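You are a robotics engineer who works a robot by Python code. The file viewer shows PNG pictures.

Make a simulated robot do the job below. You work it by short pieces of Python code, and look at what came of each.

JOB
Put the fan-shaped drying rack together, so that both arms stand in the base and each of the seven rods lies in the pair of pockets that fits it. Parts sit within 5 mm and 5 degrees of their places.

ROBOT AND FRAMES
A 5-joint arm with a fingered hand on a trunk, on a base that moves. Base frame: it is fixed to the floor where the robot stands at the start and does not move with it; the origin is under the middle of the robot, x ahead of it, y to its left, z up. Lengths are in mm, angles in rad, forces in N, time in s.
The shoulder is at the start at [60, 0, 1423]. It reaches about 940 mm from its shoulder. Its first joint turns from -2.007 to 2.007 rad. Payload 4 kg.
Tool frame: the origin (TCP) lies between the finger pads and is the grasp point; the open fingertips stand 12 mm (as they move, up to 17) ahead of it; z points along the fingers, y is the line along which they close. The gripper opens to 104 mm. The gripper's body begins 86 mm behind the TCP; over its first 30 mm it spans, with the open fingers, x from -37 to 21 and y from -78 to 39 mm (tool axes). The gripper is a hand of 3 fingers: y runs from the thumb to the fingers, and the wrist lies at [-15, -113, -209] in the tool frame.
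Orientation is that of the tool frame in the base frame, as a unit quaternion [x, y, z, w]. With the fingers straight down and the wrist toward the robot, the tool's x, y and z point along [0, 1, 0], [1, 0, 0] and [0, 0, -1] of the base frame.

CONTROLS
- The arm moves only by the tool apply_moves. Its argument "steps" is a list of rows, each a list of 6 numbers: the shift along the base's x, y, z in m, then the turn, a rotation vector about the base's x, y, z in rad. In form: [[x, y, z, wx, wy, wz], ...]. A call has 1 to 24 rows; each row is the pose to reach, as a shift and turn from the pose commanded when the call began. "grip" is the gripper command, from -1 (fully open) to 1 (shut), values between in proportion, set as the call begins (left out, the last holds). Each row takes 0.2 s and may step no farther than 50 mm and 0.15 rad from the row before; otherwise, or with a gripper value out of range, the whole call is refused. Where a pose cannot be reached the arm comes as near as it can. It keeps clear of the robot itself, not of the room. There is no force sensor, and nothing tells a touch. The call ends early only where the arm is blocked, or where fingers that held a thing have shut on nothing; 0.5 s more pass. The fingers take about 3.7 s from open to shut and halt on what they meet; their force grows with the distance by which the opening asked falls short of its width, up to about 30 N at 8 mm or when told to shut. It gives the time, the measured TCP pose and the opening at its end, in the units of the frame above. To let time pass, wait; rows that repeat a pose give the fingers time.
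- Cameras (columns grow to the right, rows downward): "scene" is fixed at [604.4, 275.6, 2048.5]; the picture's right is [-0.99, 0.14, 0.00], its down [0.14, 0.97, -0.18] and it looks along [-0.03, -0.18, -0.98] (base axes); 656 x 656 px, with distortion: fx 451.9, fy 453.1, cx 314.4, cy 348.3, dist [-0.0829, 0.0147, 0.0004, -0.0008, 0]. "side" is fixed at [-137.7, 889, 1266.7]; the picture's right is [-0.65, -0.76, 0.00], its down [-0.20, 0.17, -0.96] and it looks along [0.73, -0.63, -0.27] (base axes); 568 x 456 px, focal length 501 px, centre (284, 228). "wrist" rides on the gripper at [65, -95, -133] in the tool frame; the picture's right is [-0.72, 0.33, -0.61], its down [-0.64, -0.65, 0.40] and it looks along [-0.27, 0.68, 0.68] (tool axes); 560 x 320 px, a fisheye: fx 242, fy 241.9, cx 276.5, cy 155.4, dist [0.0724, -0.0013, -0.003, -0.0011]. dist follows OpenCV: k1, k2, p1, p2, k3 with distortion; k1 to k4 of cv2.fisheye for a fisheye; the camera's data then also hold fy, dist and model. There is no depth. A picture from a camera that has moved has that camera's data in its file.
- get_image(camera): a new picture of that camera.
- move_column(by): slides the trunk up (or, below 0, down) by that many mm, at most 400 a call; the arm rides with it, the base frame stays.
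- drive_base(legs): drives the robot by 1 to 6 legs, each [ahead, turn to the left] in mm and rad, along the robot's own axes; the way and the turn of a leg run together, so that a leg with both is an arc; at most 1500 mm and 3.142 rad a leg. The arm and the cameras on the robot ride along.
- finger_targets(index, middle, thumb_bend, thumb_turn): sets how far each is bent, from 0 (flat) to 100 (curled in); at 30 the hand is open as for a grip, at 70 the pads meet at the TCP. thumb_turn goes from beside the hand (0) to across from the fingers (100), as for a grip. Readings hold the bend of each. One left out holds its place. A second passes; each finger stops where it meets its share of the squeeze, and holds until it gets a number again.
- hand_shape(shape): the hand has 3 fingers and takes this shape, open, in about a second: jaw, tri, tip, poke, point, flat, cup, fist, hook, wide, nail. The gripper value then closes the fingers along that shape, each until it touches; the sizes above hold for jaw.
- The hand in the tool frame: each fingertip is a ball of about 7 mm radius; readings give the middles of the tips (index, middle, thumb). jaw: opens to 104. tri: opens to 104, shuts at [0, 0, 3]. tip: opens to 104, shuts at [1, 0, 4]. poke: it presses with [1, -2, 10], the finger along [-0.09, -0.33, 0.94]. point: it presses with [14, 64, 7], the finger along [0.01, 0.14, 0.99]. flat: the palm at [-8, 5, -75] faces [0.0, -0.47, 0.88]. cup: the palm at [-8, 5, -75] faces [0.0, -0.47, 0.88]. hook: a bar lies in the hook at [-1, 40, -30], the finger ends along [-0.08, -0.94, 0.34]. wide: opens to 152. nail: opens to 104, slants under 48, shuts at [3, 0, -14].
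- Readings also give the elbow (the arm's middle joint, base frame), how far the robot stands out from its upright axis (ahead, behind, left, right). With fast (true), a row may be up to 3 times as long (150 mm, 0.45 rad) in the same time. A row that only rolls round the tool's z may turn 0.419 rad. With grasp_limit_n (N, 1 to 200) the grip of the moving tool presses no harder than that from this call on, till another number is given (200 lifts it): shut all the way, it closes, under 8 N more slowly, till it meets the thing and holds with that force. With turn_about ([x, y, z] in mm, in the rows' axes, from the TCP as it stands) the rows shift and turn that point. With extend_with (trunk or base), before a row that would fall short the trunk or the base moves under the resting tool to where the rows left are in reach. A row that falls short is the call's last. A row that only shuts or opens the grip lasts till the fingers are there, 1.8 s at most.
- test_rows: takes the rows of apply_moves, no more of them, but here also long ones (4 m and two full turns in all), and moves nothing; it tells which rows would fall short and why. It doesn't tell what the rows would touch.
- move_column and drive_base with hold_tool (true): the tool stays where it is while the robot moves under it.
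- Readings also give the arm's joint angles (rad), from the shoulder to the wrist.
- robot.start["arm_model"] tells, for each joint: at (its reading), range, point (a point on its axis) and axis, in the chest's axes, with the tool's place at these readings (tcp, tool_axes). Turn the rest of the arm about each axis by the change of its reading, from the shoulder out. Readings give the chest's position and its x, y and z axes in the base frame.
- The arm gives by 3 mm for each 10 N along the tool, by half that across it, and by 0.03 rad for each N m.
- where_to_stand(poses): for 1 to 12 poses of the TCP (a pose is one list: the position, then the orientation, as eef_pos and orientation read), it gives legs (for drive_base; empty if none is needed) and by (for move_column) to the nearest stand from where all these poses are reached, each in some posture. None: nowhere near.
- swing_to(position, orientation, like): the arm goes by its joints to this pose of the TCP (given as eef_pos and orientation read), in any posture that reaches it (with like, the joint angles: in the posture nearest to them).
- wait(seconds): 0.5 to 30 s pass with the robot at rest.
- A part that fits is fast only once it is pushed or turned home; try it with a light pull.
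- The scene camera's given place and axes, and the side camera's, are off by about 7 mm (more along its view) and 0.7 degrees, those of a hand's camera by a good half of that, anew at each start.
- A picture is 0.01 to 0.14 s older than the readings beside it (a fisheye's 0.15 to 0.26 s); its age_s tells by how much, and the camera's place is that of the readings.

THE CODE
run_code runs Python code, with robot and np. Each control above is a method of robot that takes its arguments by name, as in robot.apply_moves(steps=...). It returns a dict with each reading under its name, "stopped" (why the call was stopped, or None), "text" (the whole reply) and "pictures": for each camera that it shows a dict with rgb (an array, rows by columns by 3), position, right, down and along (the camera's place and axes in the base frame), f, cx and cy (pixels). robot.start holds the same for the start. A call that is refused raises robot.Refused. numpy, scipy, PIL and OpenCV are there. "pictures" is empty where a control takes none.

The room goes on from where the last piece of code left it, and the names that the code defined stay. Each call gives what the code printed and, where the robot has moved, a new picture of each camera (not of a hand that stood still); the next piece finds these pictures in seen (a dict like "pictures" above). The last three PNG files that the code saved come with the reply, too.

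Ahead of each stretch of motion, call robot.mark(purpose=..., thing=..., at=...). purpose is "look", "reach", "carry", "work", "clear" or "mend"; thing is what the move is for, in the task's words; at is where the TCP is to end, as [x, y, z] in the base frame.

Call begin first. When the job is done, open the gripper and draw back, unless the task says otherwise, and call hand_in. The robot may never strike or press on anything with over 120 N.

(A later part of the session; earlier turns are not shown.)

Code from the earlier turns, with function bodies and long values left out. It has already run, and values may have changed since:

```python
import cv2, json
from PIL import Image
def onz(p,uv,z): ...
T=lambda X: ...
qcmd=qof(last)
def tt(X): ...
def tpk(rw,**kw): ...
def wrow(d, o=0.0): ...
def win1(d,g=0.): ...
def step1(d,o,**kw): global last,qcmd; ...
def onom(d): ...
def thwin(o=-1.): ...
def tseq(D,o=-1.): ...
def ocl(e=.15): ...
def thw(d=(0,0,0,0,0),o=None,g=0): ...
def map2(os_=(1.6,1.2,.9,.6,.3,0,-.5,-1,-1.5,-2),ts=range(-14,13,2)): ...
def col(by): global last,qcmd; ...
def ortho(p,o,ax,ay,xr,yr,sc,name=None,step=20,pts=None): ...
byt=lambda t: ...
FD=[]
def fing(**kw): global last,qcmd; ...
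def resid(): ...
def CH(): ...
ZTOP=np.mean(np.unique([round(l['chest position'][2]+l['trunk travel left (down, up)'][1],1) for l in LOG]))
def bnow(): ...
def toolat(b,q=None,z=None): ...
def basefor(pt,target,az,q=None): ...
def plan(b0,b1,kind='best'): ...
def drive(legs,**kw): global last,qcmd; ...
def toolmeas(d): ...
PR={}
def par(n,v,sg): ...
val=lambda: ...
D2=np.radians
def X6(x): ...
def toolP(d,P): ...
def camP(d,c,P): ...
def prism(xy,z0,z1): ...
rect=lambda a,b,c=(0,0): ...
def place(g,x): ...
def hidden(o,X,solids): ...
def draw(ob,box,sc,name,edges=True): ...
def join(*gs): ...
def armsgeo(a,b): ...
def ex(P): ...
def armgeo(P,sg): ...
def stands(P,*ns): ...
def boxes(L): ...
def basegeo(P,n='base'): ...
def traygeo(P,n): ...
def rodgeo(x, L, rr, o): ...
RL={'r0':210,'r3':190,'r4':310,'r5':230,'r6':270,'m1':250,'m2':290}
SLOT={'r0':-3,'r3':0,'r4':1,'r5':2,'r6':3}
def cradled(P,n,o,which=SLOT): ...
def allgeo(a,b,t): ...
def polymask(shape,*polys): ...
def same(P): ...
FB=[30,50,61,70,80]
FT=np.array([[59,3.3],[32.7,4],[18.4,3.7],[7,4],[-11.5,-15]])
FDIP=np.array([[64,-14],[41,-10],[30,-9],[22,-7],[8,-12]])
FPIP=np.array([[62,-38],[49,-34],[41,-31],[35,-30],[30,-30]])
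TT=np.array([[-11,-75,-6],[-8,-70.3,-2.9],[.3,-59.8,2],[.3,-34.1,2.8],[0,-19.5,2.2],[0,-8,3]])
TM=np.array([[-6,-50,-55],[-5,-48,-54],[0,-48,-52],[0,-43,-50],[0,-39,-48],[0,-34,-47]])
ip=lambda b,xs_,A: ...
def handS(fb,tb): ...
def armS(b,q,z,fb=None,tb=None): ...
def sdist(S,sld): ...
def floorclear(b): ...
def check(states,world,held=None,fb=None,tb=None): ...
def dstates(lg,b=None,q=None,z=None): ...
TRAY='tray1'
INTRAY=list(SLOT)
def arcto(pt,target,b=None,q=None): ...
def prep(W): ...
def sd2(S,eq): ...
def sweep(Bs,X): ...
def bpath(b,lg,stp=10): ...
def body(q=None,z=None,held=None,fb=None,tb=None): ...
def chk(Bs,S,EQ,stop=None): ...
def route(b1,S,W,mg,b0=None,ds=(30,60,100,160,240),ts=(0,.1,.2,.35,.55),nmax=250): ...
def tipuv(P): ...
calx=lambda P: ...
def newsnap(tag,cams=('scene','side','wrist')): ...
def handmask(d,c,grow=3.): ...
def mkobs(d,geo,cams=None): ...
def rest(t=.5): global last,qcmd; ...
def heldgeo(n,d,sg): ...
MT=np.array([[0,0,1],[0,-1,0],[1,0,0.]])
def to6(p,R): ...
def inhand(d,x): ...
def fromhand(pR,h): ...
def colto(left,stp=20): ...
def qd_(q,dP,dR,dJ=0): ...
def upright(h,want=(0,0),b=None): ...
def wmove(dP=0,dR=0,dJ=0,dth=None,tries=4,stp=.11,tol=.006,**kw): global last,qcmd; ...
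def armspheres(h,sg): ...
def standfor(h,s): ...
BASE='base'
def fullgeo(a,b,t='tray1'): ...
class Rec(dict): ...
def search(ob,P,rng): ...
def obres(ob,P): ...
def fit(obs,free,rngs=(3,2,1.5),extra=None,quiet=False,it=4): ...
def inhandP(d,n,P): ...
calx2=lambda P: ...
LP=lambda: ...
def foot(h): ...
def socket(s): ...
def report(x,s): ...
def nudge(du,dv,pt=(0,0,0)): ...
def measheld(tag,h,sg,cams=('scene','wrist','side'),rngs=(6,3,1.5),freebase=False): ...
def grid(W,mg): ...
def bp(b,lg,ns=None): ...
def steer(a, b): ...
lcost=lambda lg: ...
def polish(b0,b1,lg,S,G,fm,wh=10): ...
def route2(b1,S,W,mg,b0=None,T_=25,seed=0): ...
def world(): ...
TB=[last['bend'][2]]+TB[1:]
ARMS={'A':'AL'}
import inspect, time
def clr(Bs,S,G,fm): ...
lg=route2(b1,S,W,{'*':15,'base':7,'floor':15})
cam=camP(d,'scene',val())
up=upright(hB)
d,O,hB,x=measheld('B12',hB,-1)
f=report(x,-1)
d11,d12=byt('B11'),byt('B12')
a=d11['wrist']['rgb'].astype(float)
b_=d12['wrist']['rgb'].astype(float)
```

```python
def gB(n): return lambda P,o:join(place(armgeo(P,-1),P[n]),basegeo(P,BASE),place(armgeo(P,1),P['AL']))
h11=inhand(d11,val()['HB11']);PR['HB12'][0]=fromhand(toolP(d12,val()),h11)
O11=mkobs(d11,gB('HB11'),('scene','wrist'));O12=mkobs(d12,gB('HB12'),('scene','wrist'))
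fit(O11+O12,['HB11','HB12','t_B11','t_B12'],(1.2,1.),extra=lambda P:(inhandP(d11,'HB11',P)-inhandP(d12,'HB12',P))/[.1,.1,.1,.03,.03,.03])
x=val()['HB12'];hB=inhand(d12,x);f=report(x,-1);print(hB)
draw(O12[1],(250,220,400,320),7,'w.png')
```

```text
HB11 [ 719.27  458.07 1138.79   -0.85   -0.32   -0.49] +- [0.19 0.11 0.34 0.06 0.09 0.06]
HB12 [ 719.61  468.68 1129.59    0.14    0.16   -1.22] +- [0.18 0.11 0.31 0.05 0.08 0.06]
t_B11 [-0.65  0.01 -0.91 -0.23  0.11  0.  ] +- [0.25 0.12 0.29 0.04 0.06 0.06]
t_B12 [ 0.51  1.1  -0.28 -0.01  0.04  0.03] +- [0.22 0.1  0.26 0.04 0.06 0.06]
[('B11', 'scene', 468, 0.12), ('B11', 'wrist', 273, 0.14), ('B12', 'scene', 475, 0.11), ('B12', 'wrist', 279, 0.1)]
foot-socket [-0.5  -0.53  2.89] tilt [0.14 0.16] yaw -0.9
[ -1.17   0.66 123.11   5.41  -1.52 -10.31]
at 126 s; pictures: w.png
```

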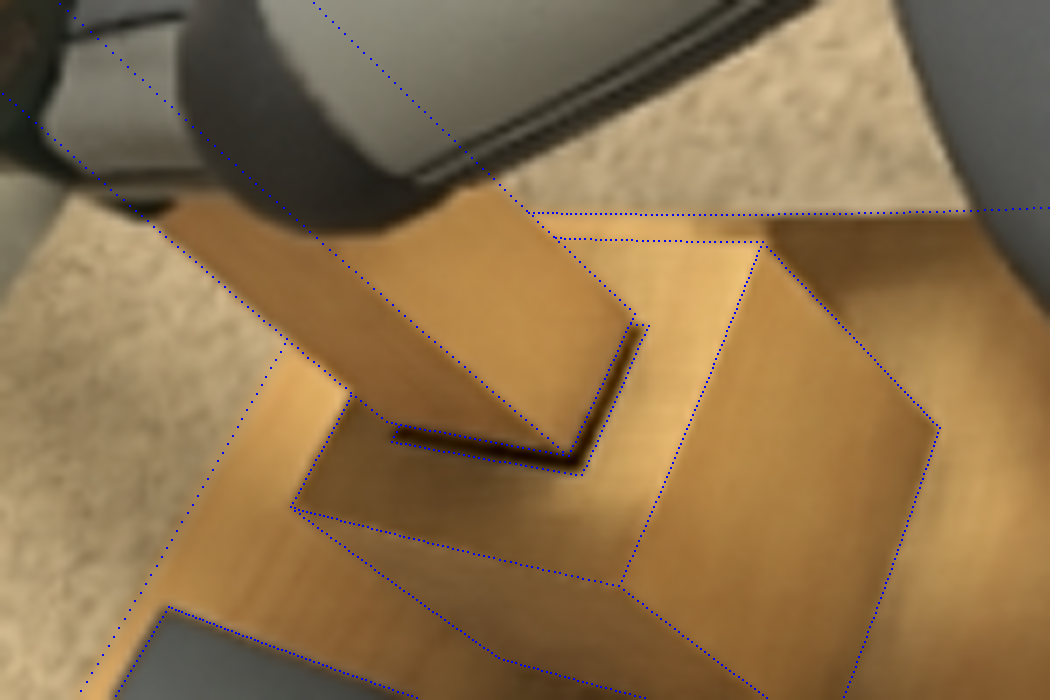

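```python
nudge(.5,.5,foot(hB));col(-7)
d,O,h2,x=measheld('B13',hB,-1,('scene','wrist'),(2,1.2));f=report(x,-1)
draw(O[1],(250,220,400,320),7,'w.png')
```

```text
126.3 drive [[0.558, 0.002]] [] base [ 56.3  825.11 -97.26] err [-1.14 -0.71  0.01] tcp [ 720.16  454.94 1006.9 ] [-1.213, 2.313, 0.044, -0.819, 1.48]
127.0 col -7 ok [] [-1.215, 2.313, 0.042, -0.817, 1.48] z 1001.1 -5.8 14.0
in hand [ -1.3    0.34 123.05   5.6   -1.53 -10.3 ] pose [ 720.58  468.6  1122.81    0.28    0.24   -1.07] [[4.3, 0.0, -1.9], [-11.8, -0.8, -3.6], [0.0, -27.0, 5.5]] [0.12, 0.1]
foot-socket [ 0.22 -0.14 -3.9 ] tilt [0.28 0.24] yaw -0.74
at 127 s; pictures: scene, wrist, side, w.png
```

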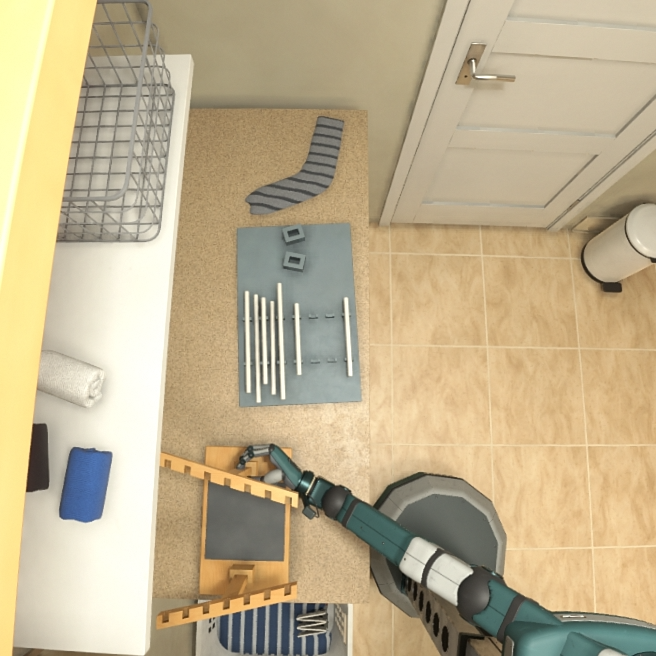

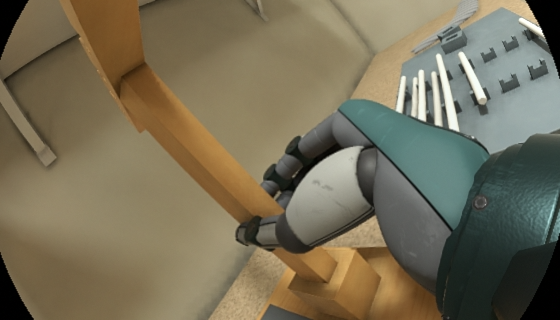

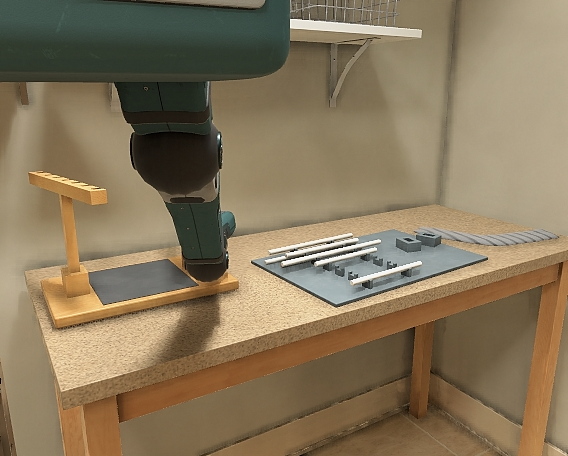

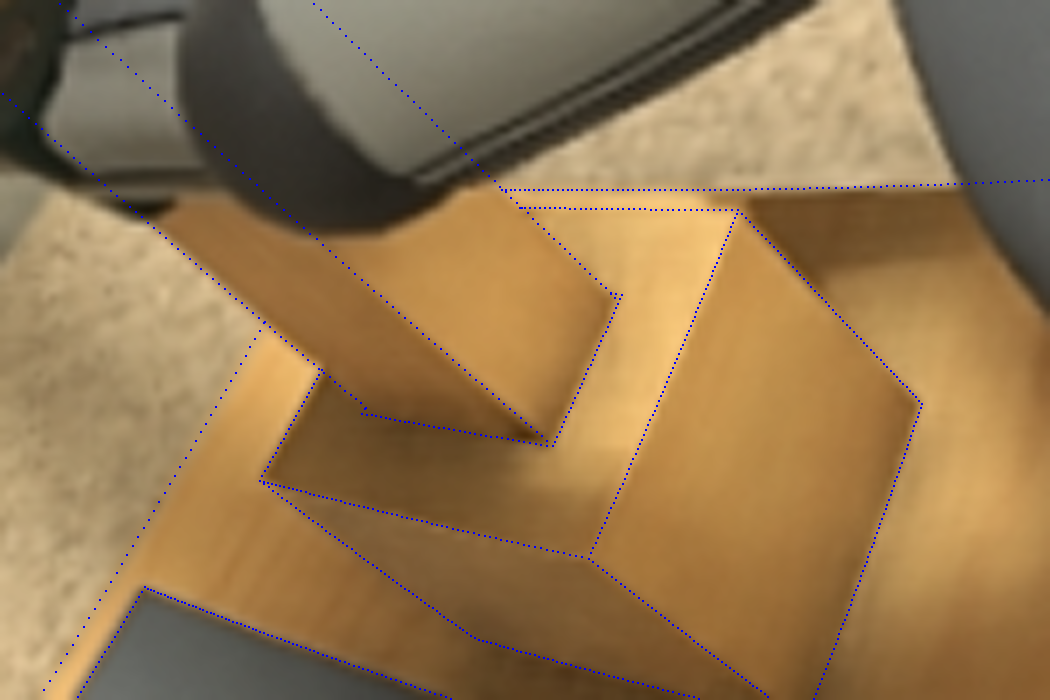

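```python
robot.mark(purpose='work',thing='second arm',at=[float(a) for a in np.array(last['eef_pos'])-[0,0,39]])
col(-19)
d,O,h2,x=measheld('B14',hB,-1,('scene','wrist'),(2,1.2));f=report(x,-1)
if abs(x[2]-1103.8)<2:
    col(-20)
    d,O,h2,x=measheld('B15',h2,-1,('scene','wrist'),(2,1.2));f=report(x,-1)
draw(O[1],(20,0,400,320),3,'w.png')
```

```text
127.9 col -19 ok [] [-1.215, 2.314, 0.042, -0.819, 1.48] z 982.4 -18.7 33.0
in hand [ -2.24   0.2  122.96   5.66  -2.01 -10.31] pose [ 718.52  468.61 1103.43    0.36   -0.33   -1.06] [[4.3, 0.0, -1.9], [-11.8, -0.8, -3.6], [0.0, -27.0, 5.5]] [0.12, 0.1]
foot-socket [  0.13   0.15 -23.27] tilt [ 0.36 -0.33] yaw -0.73
128.8 col -20 ok [] [-1.215, 2.314, 0.04, -0.817, 1.48] z 962.1 -20.3 53.0
in hand [ -1.39   0.32 123.16   5.52  -1.76 -10.22] pose [ 719.66  469.08 1084.02    0.17   -0.09   -0.99] [[4.3, 0.0, -1.9], [-11.8, -0.8, -3.6], [0.0, -27.0, 5.5]] [0.11, 0.1]
foot-socket [  0.42  -0.04 -42.68] tilt [ 0.17 -0.09] yaw -0.66
at 129 s; pictures: scene, wrist, side, w.png
```

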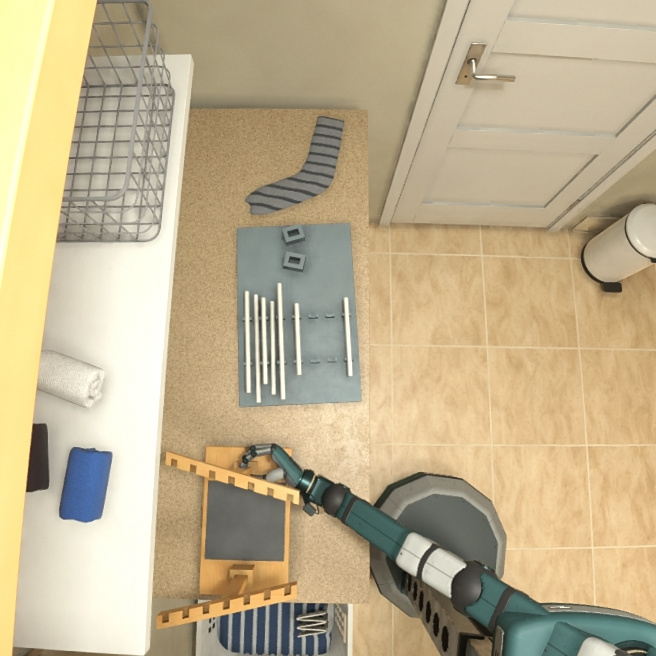

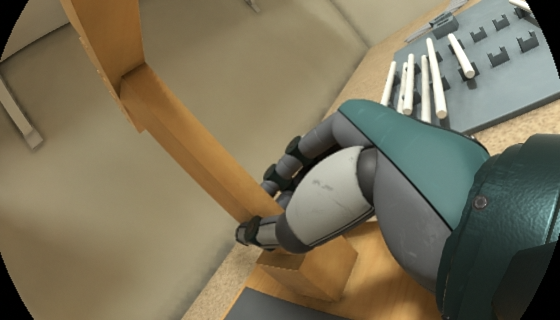

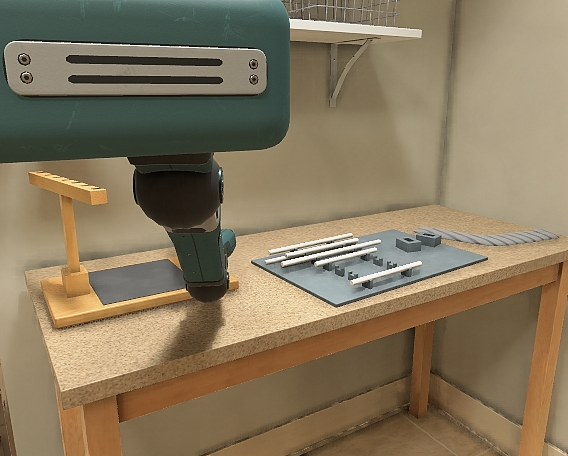

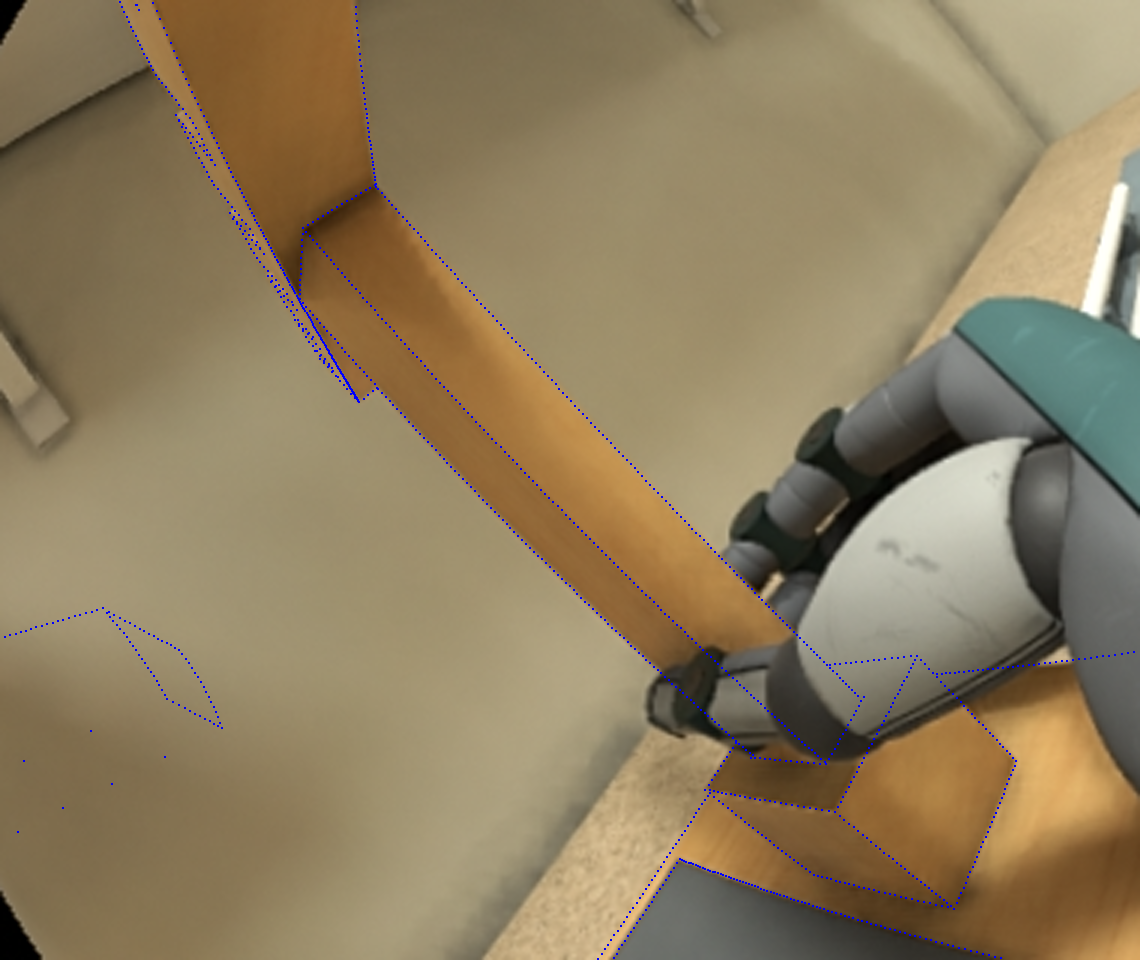

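```python
col(-3)
d,O,h2,x=measheld('B16',h2+[0,0,1.5,0,0,0],-1,('scene','wrist'),(2,1.2));f=report(x,-1)
if x[2]>1082.5:
    robot.mark(purpose='clear',thing='second arm',at=[float(a) for a in last['eef_pos']])
    fing(index=62,middle=62,thumb_bend=8)
    d,O,h2,x=measheld('B17',h2,-1,('scene','wrist'),(3,2,1.2));f=report(x,-1)
    par('BR',x,[2,2,1,1,1,1]);ARMS['B']='BR'
```

```text
129.5 col -3 ok [] [-1.215, 2.316, 0.035, -0.813, 1.48] z 962.2 0.1 56.0
in hand [ -1.52   0.43 123.35   5.57  -1.66 -10.28] pose [ 719.95  468.7  1083.4     0.29   -0.07   -1.01] [[4.3, 0.0, -1.9], [-11.8, -0.8, -3.6], [0.9, -26.6, 4.8]] [0.11, 0.09]
foot-socket [  0.64   0.   -43.3 ] tilt [ 0.29 -0.07] yaw -0.68
130.5 fing {'index': 62, 'middle': 62, 'thumb_bend': 8} None [62.0, 61.0, 27.0, 100.0] [[6.2, 18.2, 4.0], [-10.8, 17.9, 4.2], [-6.6, -68.3, -1.9]] 72.4
in hand [ -0.88   1.07 125.98   5.24  -1.72  -9.54] pose [ 720.01  469.47 1083.71   -0.02   -0.09   -0.32] [[6.2, 18.2, 4.0], [-10.8, 17.9, 4.2], [-6.6, -68.3, -1.9]] [0.12, 0.1]
foot-socket [  0.77  -0.3  -43.  ] tilt [-0.02 -0.09] yaw 0.01
at 131 s; pictures: scene, wrist, side
```

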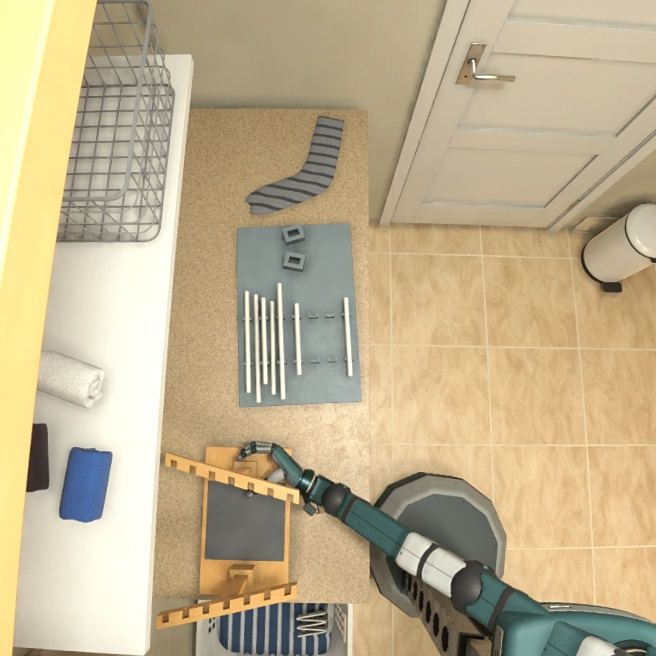

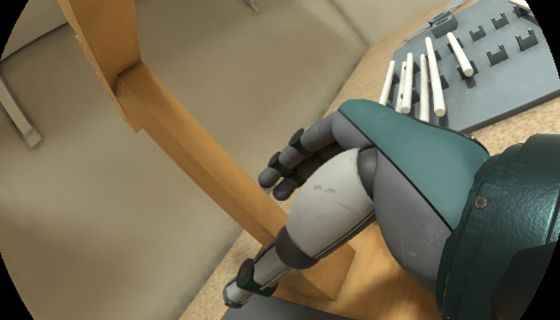

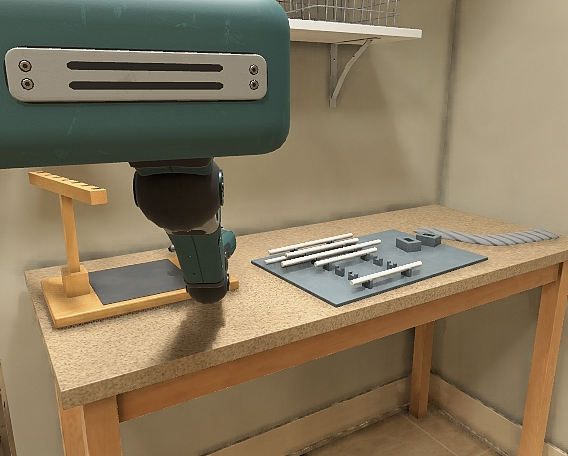

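```python
print(FB,FT,FDIP,FPIP,TB,TT,TM,sep='\n');print({k:np.round(v,2).tolist() for k,v in val().items() if not k.startswith(('t_','H'))});print(RL,SLOT,INTRAY,MT)
for a in FD: print(a)
```

```text
[30, 50, 61, 70, 80]
[[ 59.    3.3]
 [ 32.7   4. ]
 [ 18.4   3.7]
 [  7.    4. ]
 [-11.5 -15. ]]
[[ 64 -14]
 [ 41 -10]
 [ 30  -9]
 [ 22  -7]
 [  8 -12]]
[[ 62 -38]
 [ 49 -34]
 [ 41 -31]
 [ 35 -30]
 [ 30 -30]]
[0.0, 20, 30, 51, 60, 70]
[[ -6.2 -73.8  -6.8]
 [ -8.  -70.3  -2.9]
 [ -6.  -60.5   1. ]
 [  0.3 -34.1   2.8]
 [  0.  -19.5   2.2]
 [  0.   -8.    3. ]]
[[ -6 -56 -58]
 [ -5 -48 -54]
 [  0 -48 -52]
 [  0 -43 -50]
 [  0 -39 -48]
 [  0 -34 -47]]
{'scene': [2.29, 1.92, 0.42, 0.23, 0.06, -0.45], 'side': [-2.92, -0.59, 2.3, 0.01, -0.01, -0.44], 'mount': [-2.22, 0.57, -0.82, 0.26, -0.64, -0.29], 'arm': [138.06, 12.95, 13.05, 23.66, 15.0, 9.01, 6.67, 13.21, 3.14, 197.89, 0.25], 'A0': [581.26, -74.25, 1067.84, 0.0, -0.01, -14.28], 'B0': [580.94, -154.22, 1067.9, -0.1, -0.08, 13.8], 'A1': [612.76, -80.01, 1067.73, 0.12, 0.06, -10.63], 'B1': [617.12, -159.67, 1067.98, 0.02, 0.04, 17.44], 'bs': [107.98, 177.89, 19.94, 124.73, 26.76, 20.76, 44.68, 15.52, 9.5, 98.21, 95.04], 'base': [720.26, 594.45, 884.16, 0.01, -0.0, -0.33], 'ts': [160.66, 169.97, 332.06, 6.25, 43.93, 23.09, 4.91], 'tray0': [581.64, 142.16, 867.1, 0.02, -0.01, -0.28], 'tray1': [598.86, 135.76, 867.1, -0.02, 0.0, 3.35], 'A2': [612.6, -79.92, 1066.4, 0.16, -0.05, -10.43], 'B2': [617.23, -159.9, 1066.38, 0.22, -0.07, 17.65], 'A3': [607.64, -76.51, 1067.86, -1.03, -1.66, -10.43], 'A4': [607.68, -84.44, 1133.86, 3.52, -1.55, -10.43], 'B4': [617.47, -160.33, 1067.17, 0.15, -0.2, 17.75], 'bias': [0.32, -0.31, 0.82], 'AL': [721.51, 719.49, 1084.01, -0.29, -0.06, -0.32], 'B5': [617.12, -159.75, 1067.89, 0.06, 0.04, 17.41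], 'BR': [720.01, 469.47, 1083.71, -0.02, -0.09, -0.32]}
{'r0': 210, 'r3': 190, 'r4': 310, 'r5': 230, 'r6': 270, 'm1': 250, 'm2': 290} {'r0': -3, 'r3': 0, 'r4': 1, 'r5': 2, 'r6': 3} ['r0', 'r3', 'r4', 'r5', 'r6'] [[ 0.  0.  1.]
 [ 0. -1.  0.]
 [ 1.  0.  0.]]
([80.0, 80.0, 20.0, 100.0], [[4.8, -12.6, -14.0], [-9.3, -10.2, -16.3], [-8.0, -70.3, -2.9]])
([64.0, 62.0, 30.0, 100.0], [[6.0, 16.2, 3.5], [-10.7, 17.0, 4.0], [-6.7, -60.4, 1.1]])
([76.0, 76.0, 58.0, 100.0], [[5.7, -4.8, -7.1], [-9.1, -3.3, -8.2], [-1.5, -31.3, 3.4]])
([62.0, 62.0, 33.0, 100.0], [[5.2, 18.0, 4.1], [-11.4, 17.4, 4.0], [-4.7, -61.0, 0.9]])
([62.0, 62.0, 0.0, 100.0], [[5.4, 17.2, 4.2], [-11.4, 17.4, 4.0], [-6.2, -73.8, -6.8]])
([70.0, 70.0, 48.0, 100.0], [[5.2, 7.4, 4.0], [-10.8, 7.3, 4.0], [-1.6, -41.9, 3.1]])
([74.0, 74.0, 59.0, 100.0], [[7.8, -0.3, -1.4], [-10.7, -0.7, -5.2], [1.4, -28.0, 5.5]])
([62.0, 61.0, 27.0, 100.0], [[6.2, 18.2, 4.0], [-10.8, 17.9, 4.2], [-6.6, -68.3, -1.9]])
at 131 s; pictures: none, as the robot has not moved
```

```python
d=newsnap('T0')
def zoom(img,x0,y0,x1,y1,sc,name): Image.fromarray(cv2.resize(np.ascontiguousarray(img[y0:y1,x0:x1]),None,fx=sc,fy=sc,interpolation=cv2.INTER_CUBIC)).save(name)
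zoom(d['scene']['rgb'],232,275,365,412,8,'s.png');zoom(d['side']['rgb'],255,222,435,302,7,'d.png');zoom(d['wrist']['rgb'],370,20,560,140,6,'w.png')
```

```text
at 131 s; pictures: s.png, d.png, w.png
```

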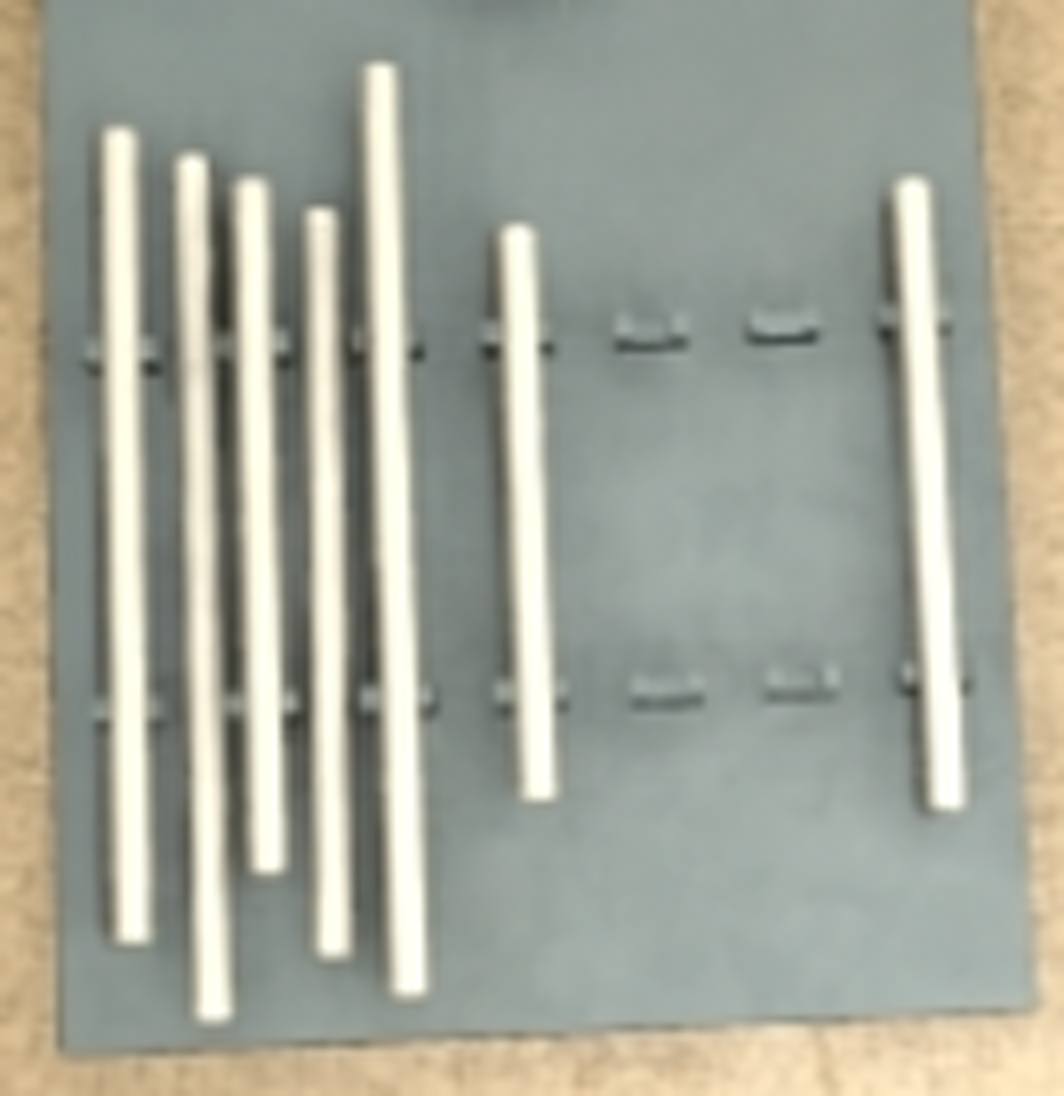

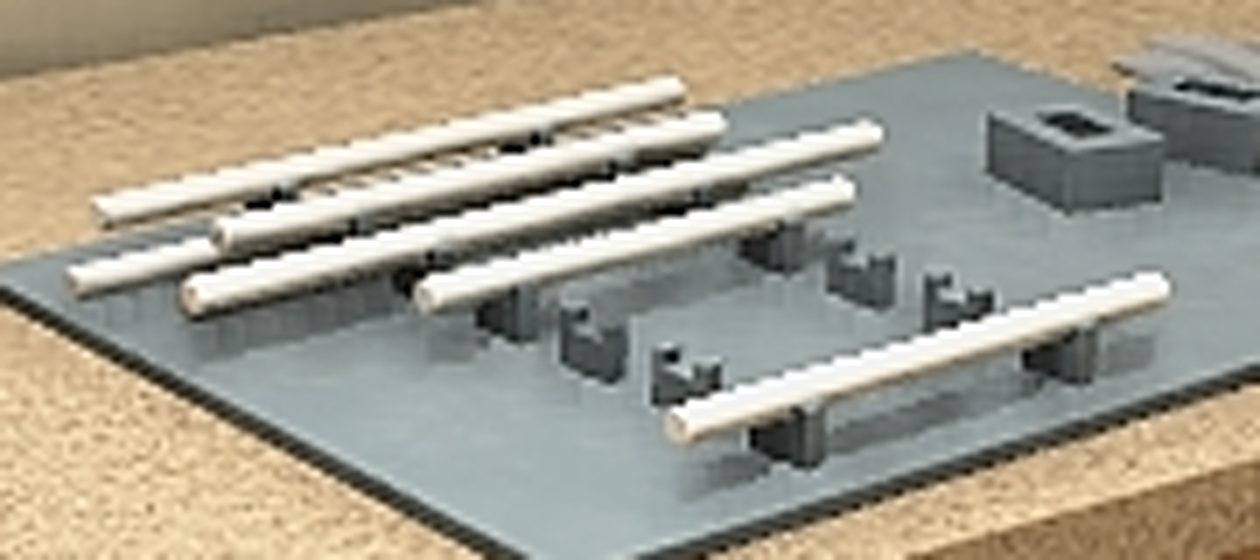

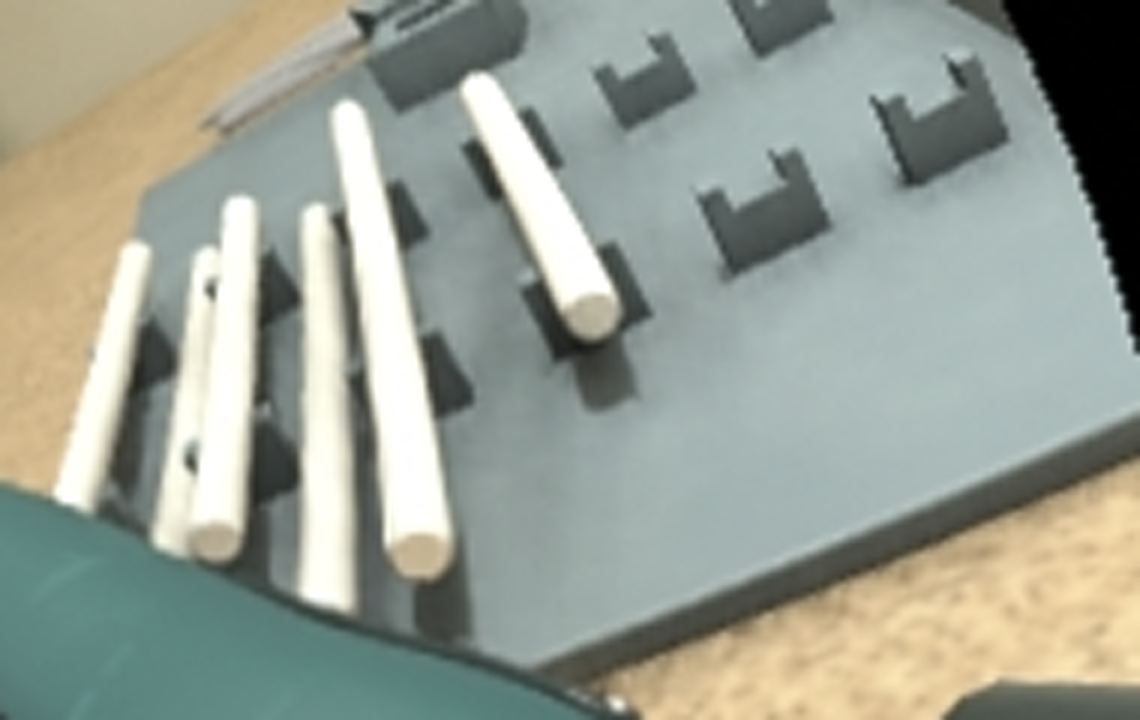

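```python
def rdir(x): a,e=D2(x[3]),D2(x[4]);return np.array([-np.sin(a)*np.cos(e),np.cos(a)*np.cos(e),np.sin(e)])
def rod5(c,d): d=d/np.linalg.norm(d)*np.sign(d[1]);return np.r_[c,np.degrees(np.arctan2(-d[0],d[1])),np.degrees(np.arcsin(d[2]))]
def rodg(x,L,o,rr=5.):
    c=np.array(x[:3]);d=rdir(x);w=o-c;w=w-d*(w@d);D=np.linalg.norm(w);w/=D;n=np.cross(d,w);k=rr/D;E=[];F=452 if o[2]>1800 else 501 if o[0]<0 else 242
    for s in (-1,1):
        f=c+rr*(k*w+s*np.sqrt(1-k*k)*n);E+=[[f-d*(L/2-3),f],[f,f+d*(L/2-3)]]
    for s in (-1,1):
        e=c+s*d*L/2;e=e-np.tanh(s*(o-e)@d/5)*rr*w;h=1.9*np.linalg.norm(o-e)/F;E+=[[e-h*n,e+h*n]]*5
    return np.array(E),[np.array([c+s*d*(L/2-.5)+.9*rr*(np.cos(t)*w+np.sin(t)*n) for s in (-1,1) for t in np.arange(8)*np.pi/4])]
def cradg(P,slots=range(-3,4)):
    a,t,H,na,nh,off=P['cr'];E=[];S=[]
    for k in slots:
        for s in (-1,1):
            x,y=k*P['ts'][4],s*off;pl=[(-a,0),(-a,H),(-na,H),(-na,nh),(na,nh),(na,H),(a,H),(a,0),(-a,0)]
            for yy in (y-t,y+t): E+=[[[x+p[0],yy,p[1]],[x+q[0],yy,q[1]]] for p,q in zip(pl[:-1],pl[1:])]
            S+=[prism(rect(a,t,(x,y)),0,nh)]+[prism(rect((a-na)/2,t,(x+e*(a+na)/2,y)),0,H) for e in (-1,1)]
    return place((np.array(E),S),P[TRAY])
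par('cr',[12,3,25,8,18,60],[2,1,2,2,1,3])
P=val();p,R=X6(P[TRAY])
for k in RL:
    c=[SLOT[k]*43.93,0,23.1] if k in SLOT else [(1.5 if k=='m1' else 2.5)*43.93,20,5]
    par(k,[*(p+R@c),3.35,0],[4,8,.7,2,.1])
def traygs(P,o,ks=None): return join(traygeo(P,TRAY),cradg(P),*[rodg(P[k],RL[k],o) for k in (RL if ks is None else ks)])
O=mkobs(d,traygs);t0=time.time();fit(O,list(RL)+['cr','t_T0',TRAY],(2.5,1.5,1.2));print(time.time()-t0)
P=val();p,R=X6(P[TRAY])
for k in RL: print(k,R.T@(P[k][:3]-p))
draw(O[0],(232,275,365,412),7,'s.png');draw(O[1],(370,20,560,140),6,'w.png')
zoom(robot.start['pictures']['scene']['rgb'],225,215,385,412,4,'st.png')
```

```text
r0 [467.32 128.11 890.14   3.3    0.  ] +- [0.18 0.42 0.2  0.14 0.09]
r3 [598.87 135.78 890.25   3.25  -0.01] +- [0.15 0.38 0.21 0.13 0.09]
r4 [642.41 140.14 890.24   3.43  -0.04] +- [0.13 0.38 0.2  0.07 0.08]
r5 [686.83 139.46 888.77   3.43   0.04] +- [0.18 0.44 0.36 0.12 0.09]
r6 [730.65 142.85 889.28   3.43   0.02] +- [0.17 0.42 0.36 0.11 0.1 ]
m1 [665.93 155.15 873.18   2.76  -0.02] +- [0.17 0.36 0.32 0.11 0.09]
m2 [707.1  156.21 873.42   3.57  -0.05] +- [0.18 0.38 0.27 0.1  0.09]
cr [12.54  2.65 25.41  5.8  14.3  60.29] +- [0.07 0.15 0.31 0.14 0.2  0.14]
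t_T0 [-0.14  0.67 -0.95  0.12  0.05 -0.05] +- [0.27 0.34 0.32 0.04 0.05 0.04]
tray1 [599.69 135.28 867.01   0.    -0.01   3.39] +- [0.12 0.13 0.13 0.02 0.03 0.04]
[('T0', 'scene', 636, 0.11), ('T0', 'wrist', 526, 0.23), ('T0', 'side', 450, 0.14)]
2.585721492767334
r0 [-132.56    0.67   23.17]
r3 [-0.78  0.55 23.24]
r4 [42.94  2.32 23.23]
r5 [87.23 -0.98 21.75]
r6 [131.18  -0.19  22.24]
m1 [67.3  15.91  6.16]
m2 [108.46  14.54   6.39]
at 131 s; pictures: s.png, w.png, st.png
```

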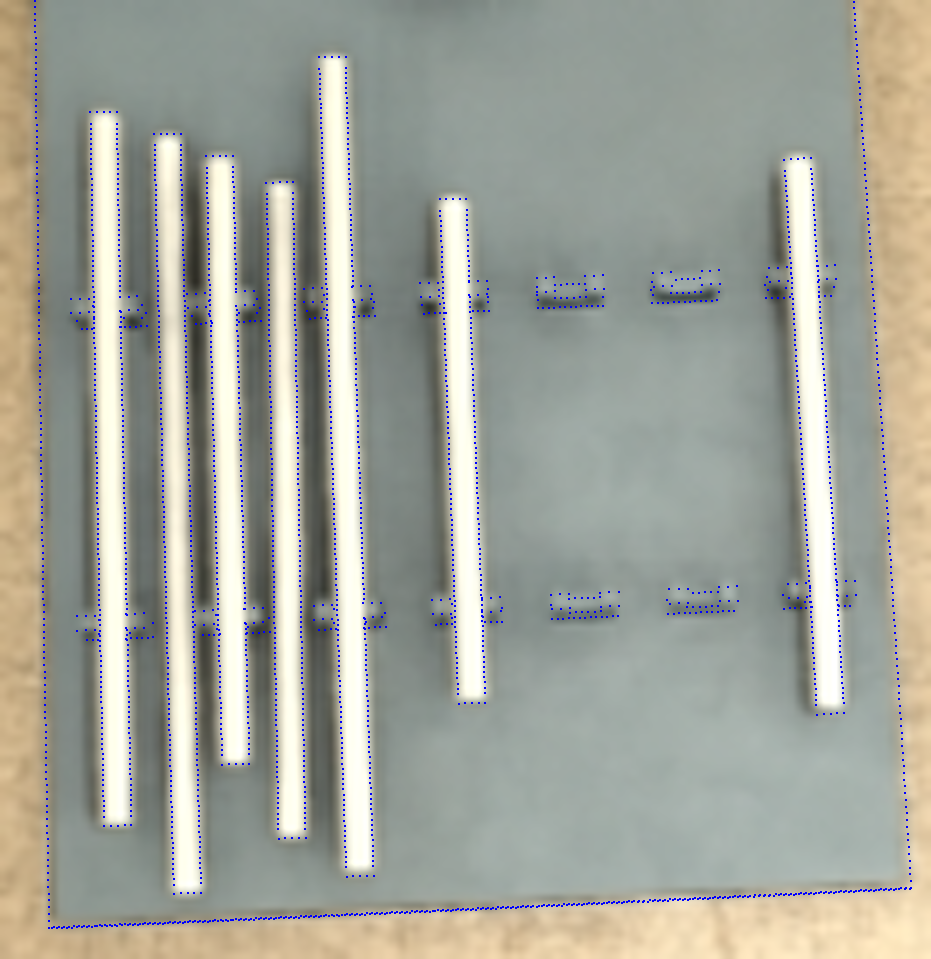

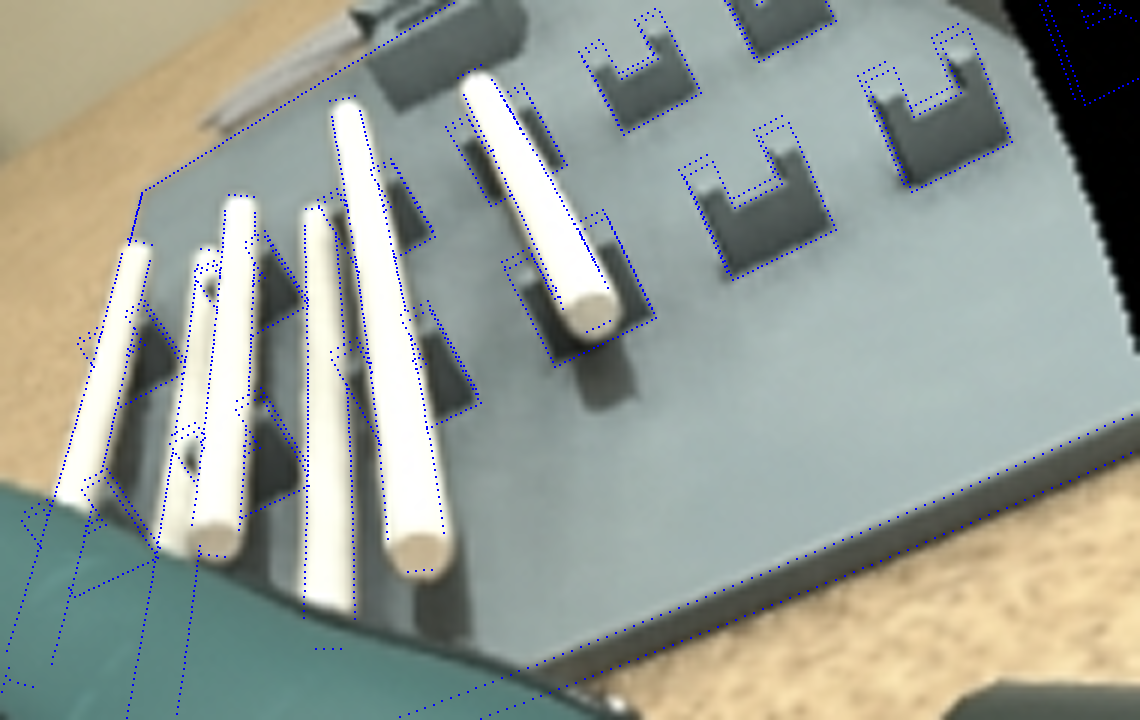

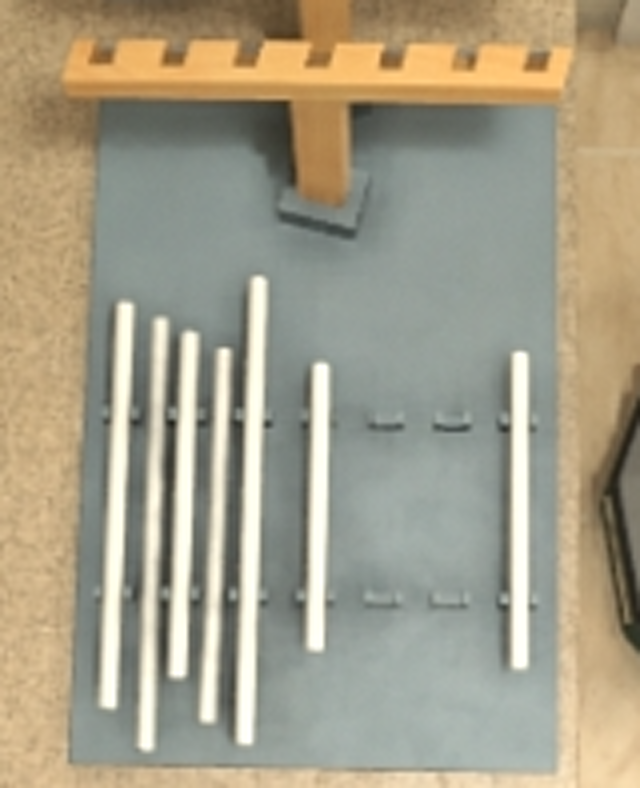

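```python
par('cr',[12,3,21,7,15,60],[1,.5,2,1,2,3]);par('ts',[160,170,332,6,44,20,5],[3,5,5,1,.3,1,.1]);par(TRAY,[599.5,136.5,870,0,0,3.39],[3,4,3,.02,.02,1])
P=val();p,R=X6(P[TRAY])
for k in RL:
    x=P[k].copy();x[2]=890 if k in SLOT else 875;par(k,x,[4,8,4,2,.05])
def exz(P): return np.array([(P[k][2]-P[TRAY][2]-5-(P['cr'][4] if k in SLOT else 0))/.1 for k in RL])
O=mkobs(d,traygs)+mkobs(byt('B11'),traygs,('wrist',))+mkobs(byt('B14'),traygs,('wrist',))
fit(O,list(RL)+['cr','ts','t_T0',TRAY],(3,2,1.5,1.2),extra=exz)
P=val();p,R=X6(P[TRAY])
for k in RL: print(k,R.T@(P[k][:3]-p))
draw(O[2],(245,222,435,312),6,'s.png');draw(O[1],(370,20,560,140),6,'w.png');draw(O[3],(370,10,560,150),6,'w2.png')
```

```text
r0 [467.28 128.19 890.2    3.27   0.  ] +- [0.16 0.38 0.12 0.13 0.05]
r3 [599.05 135.65 890.2    3.34  -0.01] +- [0.09 0.31 0.11 0.09 0.05]
r4 [642.86 139.76 890.24   3.5   -0.03] +- [0.09 0.32 0.11 0.05 0.04]
r5 [686.89 139.4  890.22   3.53   0.03] +- [0.12 0.42 0.13 0.09 0.05]
r6 [730.77 142.87 890.25   3.62   0.  ] +- [0.14 0.41 0.13 0.1  0.05]
m1 [666.73 150.88 874.11   2.92  -0.05] +- [0.12 0.51 0.13 0.09 0.05]
m2 [707.13 156.18 874.08   3.56  -0.09] +- [0.16 0.38 0.13 0.1  0.05]
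cr [12.47  0.79 20.16  5.72 16.17 60.3 ] +- [0.05 0.14 0.12 0.2  0.13 0.12]
ts [161.38 167.22 334.62   7.95  43.47  20.     5.  ] +- [0.18 0.24 0.4  0.17 0.04 1.   0.1 ]
t_T0 [ 0.08  0.03 -0.45  0.03  0.09 -0.01] +- [0.24 0.31 0.27 0.04 0.05 0.04]
tray1 [599.86 138.6  869.03  -0.01  -0.02   3.38] +- [0.05 0.2  0.1  0.02 0.02 0.03]
[('T0', 'scene', 637, 0.15), ('T0', 'wrist', 495, 0.17), ('T0', 'side', 400, 0.18), ('B11', 'wrist', 400, 0.36), ('B14', 'wrist', 474, 0.18)]
r0 [-132.96   -2.57   21.22]
r3 [-0.98 -2.9  21.16]
r4 [42.99 -1.39 21.19]
r5 [86.93 -4.34 21.15]
r6 [130.94  -3.47  21.16]
m1 [67.48  8.31  5.06]
m2 [108.12  11.22   5.01]
at 131 s; pictures: s.png, w.png, w2.png
```

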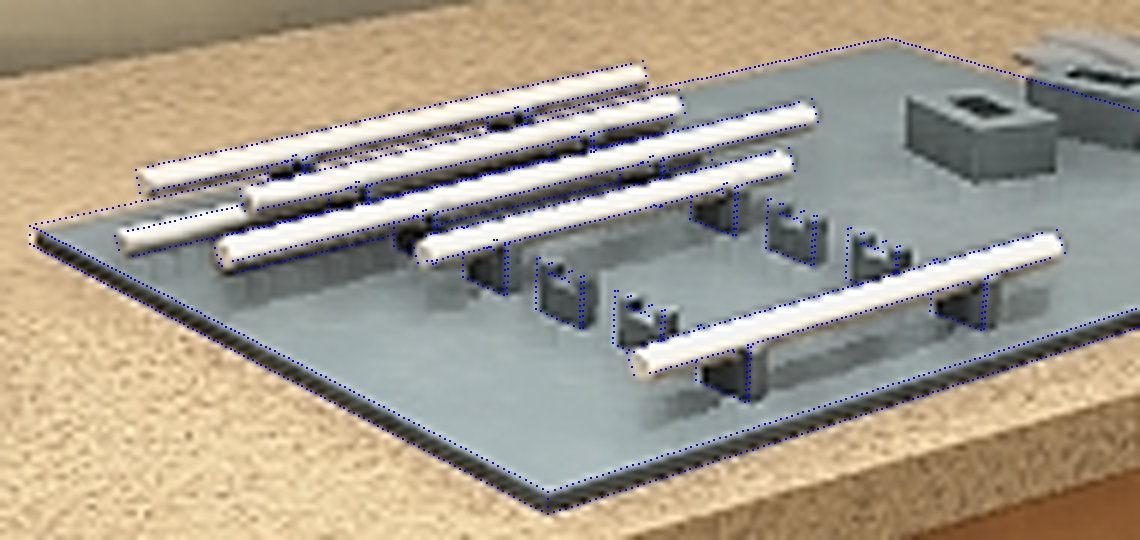

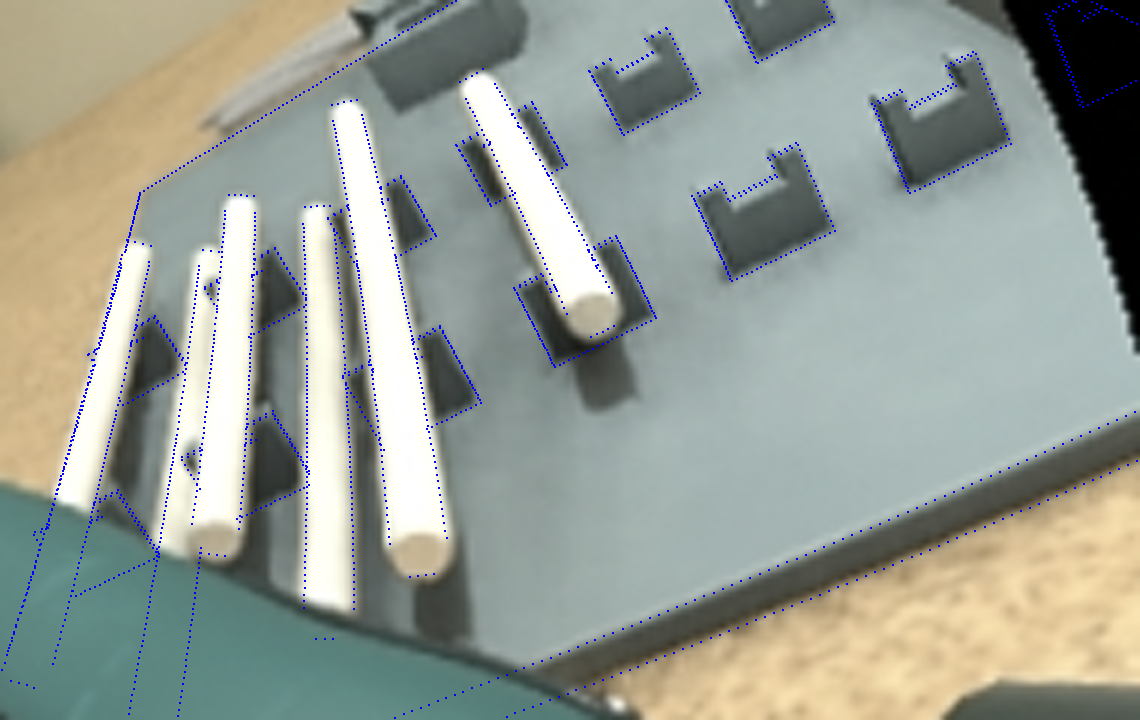

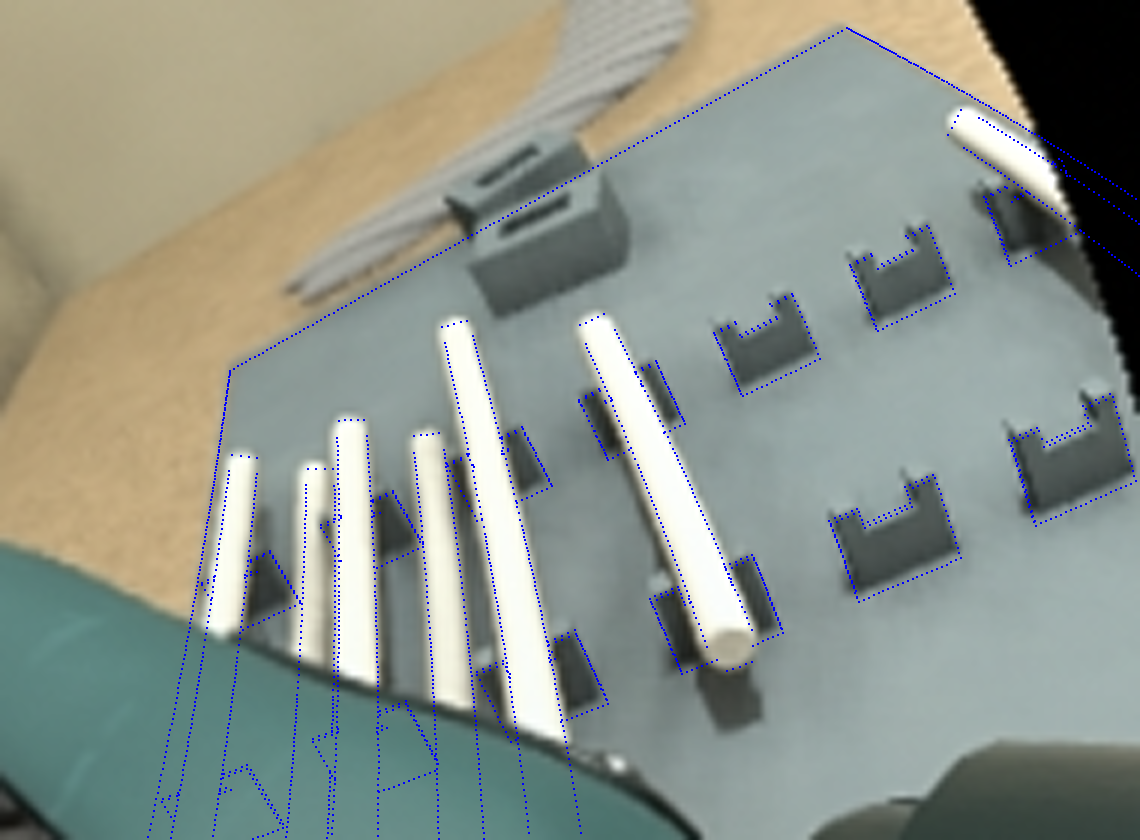

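```python
par('cr',[12,4,20,7,15.3,60],[.5,.5,1,1,1,1]);par('ts',[160.7,170,332,6,44,20.3,5],[1,1,1,.5,.1,1,.1]);par(TRAY,[599.5,135.6,869.8,0,0,3.38],[2,2,.5,.02,.02,.5])
for k in RL:
    x=val()[k].copy();x[2]=890.1 if k in SLOT else 874.8;x[4]=0
    if k=='m1': x[:2]=[666.2,155.1]
    par(k,x,[2,3,.5,1,.05])
HELD=None
def rodbox(x,L,r=5):
    d=rdir(x);n=np.cross(d,[0,0,1]);n/=np.linalg.norm(n);w=np.cross(n,d)
    return np.array([x[:3]+s*d*L/2+r*1.082*(np.cos(t)*w+np.sin(t)*n) for s in (-1,1) for t in (np.arange(8)+.5)*np.pi/4])
def world(skip=()):
    P=val();W={'table':[prism(rect(300,690,(706,110)),830,864)],'tray':traygeo(P,TRAY)[1],'crad':cradg(P)[1],'base':basegeo(P)[1],'stands':stands(P,'A1','B1')[1]}
    for k,n in ARMS.items(): W[k]=place(armgeo(P,1 if k=='A' else -1),P[n])[1]
    for k in RL:
        if k!=HELD and k not in skip: W[k]=[rodbox(P[k],RL[k])]
    W['shelf']=[prism([[760,-240],[1050,-240],[1050,725],[760,725]],1395,1430),prism([[780,690],[1050,690],[1050,1500],[780,1500]],1270,1335)];return W
from scipy.optimize import brentq
def pitchfor(pt,z,roll=0.,q=None,zc=None):
    q=np.array(qcmd if q is None else q,float);q[4]=roll
    def f(j): q[3]=j;p,R=toolat([0,0,0],q,ZTOP if zc is None else zc);return (p+R@pt)[2]-z
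    q[3]=brentq(f,-2.05,.4);return q
qp=pitchfor([0,22,-3],892);print(qp,toolat([0,0,-69.6],qp,ZTOP))
bpk=basefor([-2,22,-3],val()['r4'],3.45,qp);print(bpk)
rest(.5)
S=body(tb=12);print(chk(bnow()[None],S,prep(world())),chk(bpk[None],S,prep(world())))
S2=body(z=ZTOP,tb=12);print(chk(bnow()[None],S2,prep(world())),chk(bpk[None],S2,prep(world())))
```

```text
[-1.22  2.31  0.04 -0.42  0.  ] (array([730.19, -41.01, 877.81]), array([[-0.  ,  0.85,  0.53],
       [ 1.  ,  0.  ,  0.  ],
       [-0.  ,  0.53, -0.85]]))
[-105.65  137.9   -66.16]
131.2 wait [719.53 455.65 959.9 ] [62.0, 62.0, 16.0, 100.0] [[6.2, 18.2, 4.0], [-10.8, 17.9, 4.2], [-7.3, -71.8, -4.0]] 75.9
{'floor': 47.8, 'table': 28.0, 'base': 13.7, 'B': 10.6} {'table': 28.0, 'tray': 22.4, 'crad': 19.5, 'r0': -0.8, 'r3': 37.9, 'r4': 42.8, 'r5': 46.0, 'm1': 58.1}
{'floor': 47.8, 'B': -1.1} {'r0': 55.2}
at 131 s; pictures: scene, wrist, side
```

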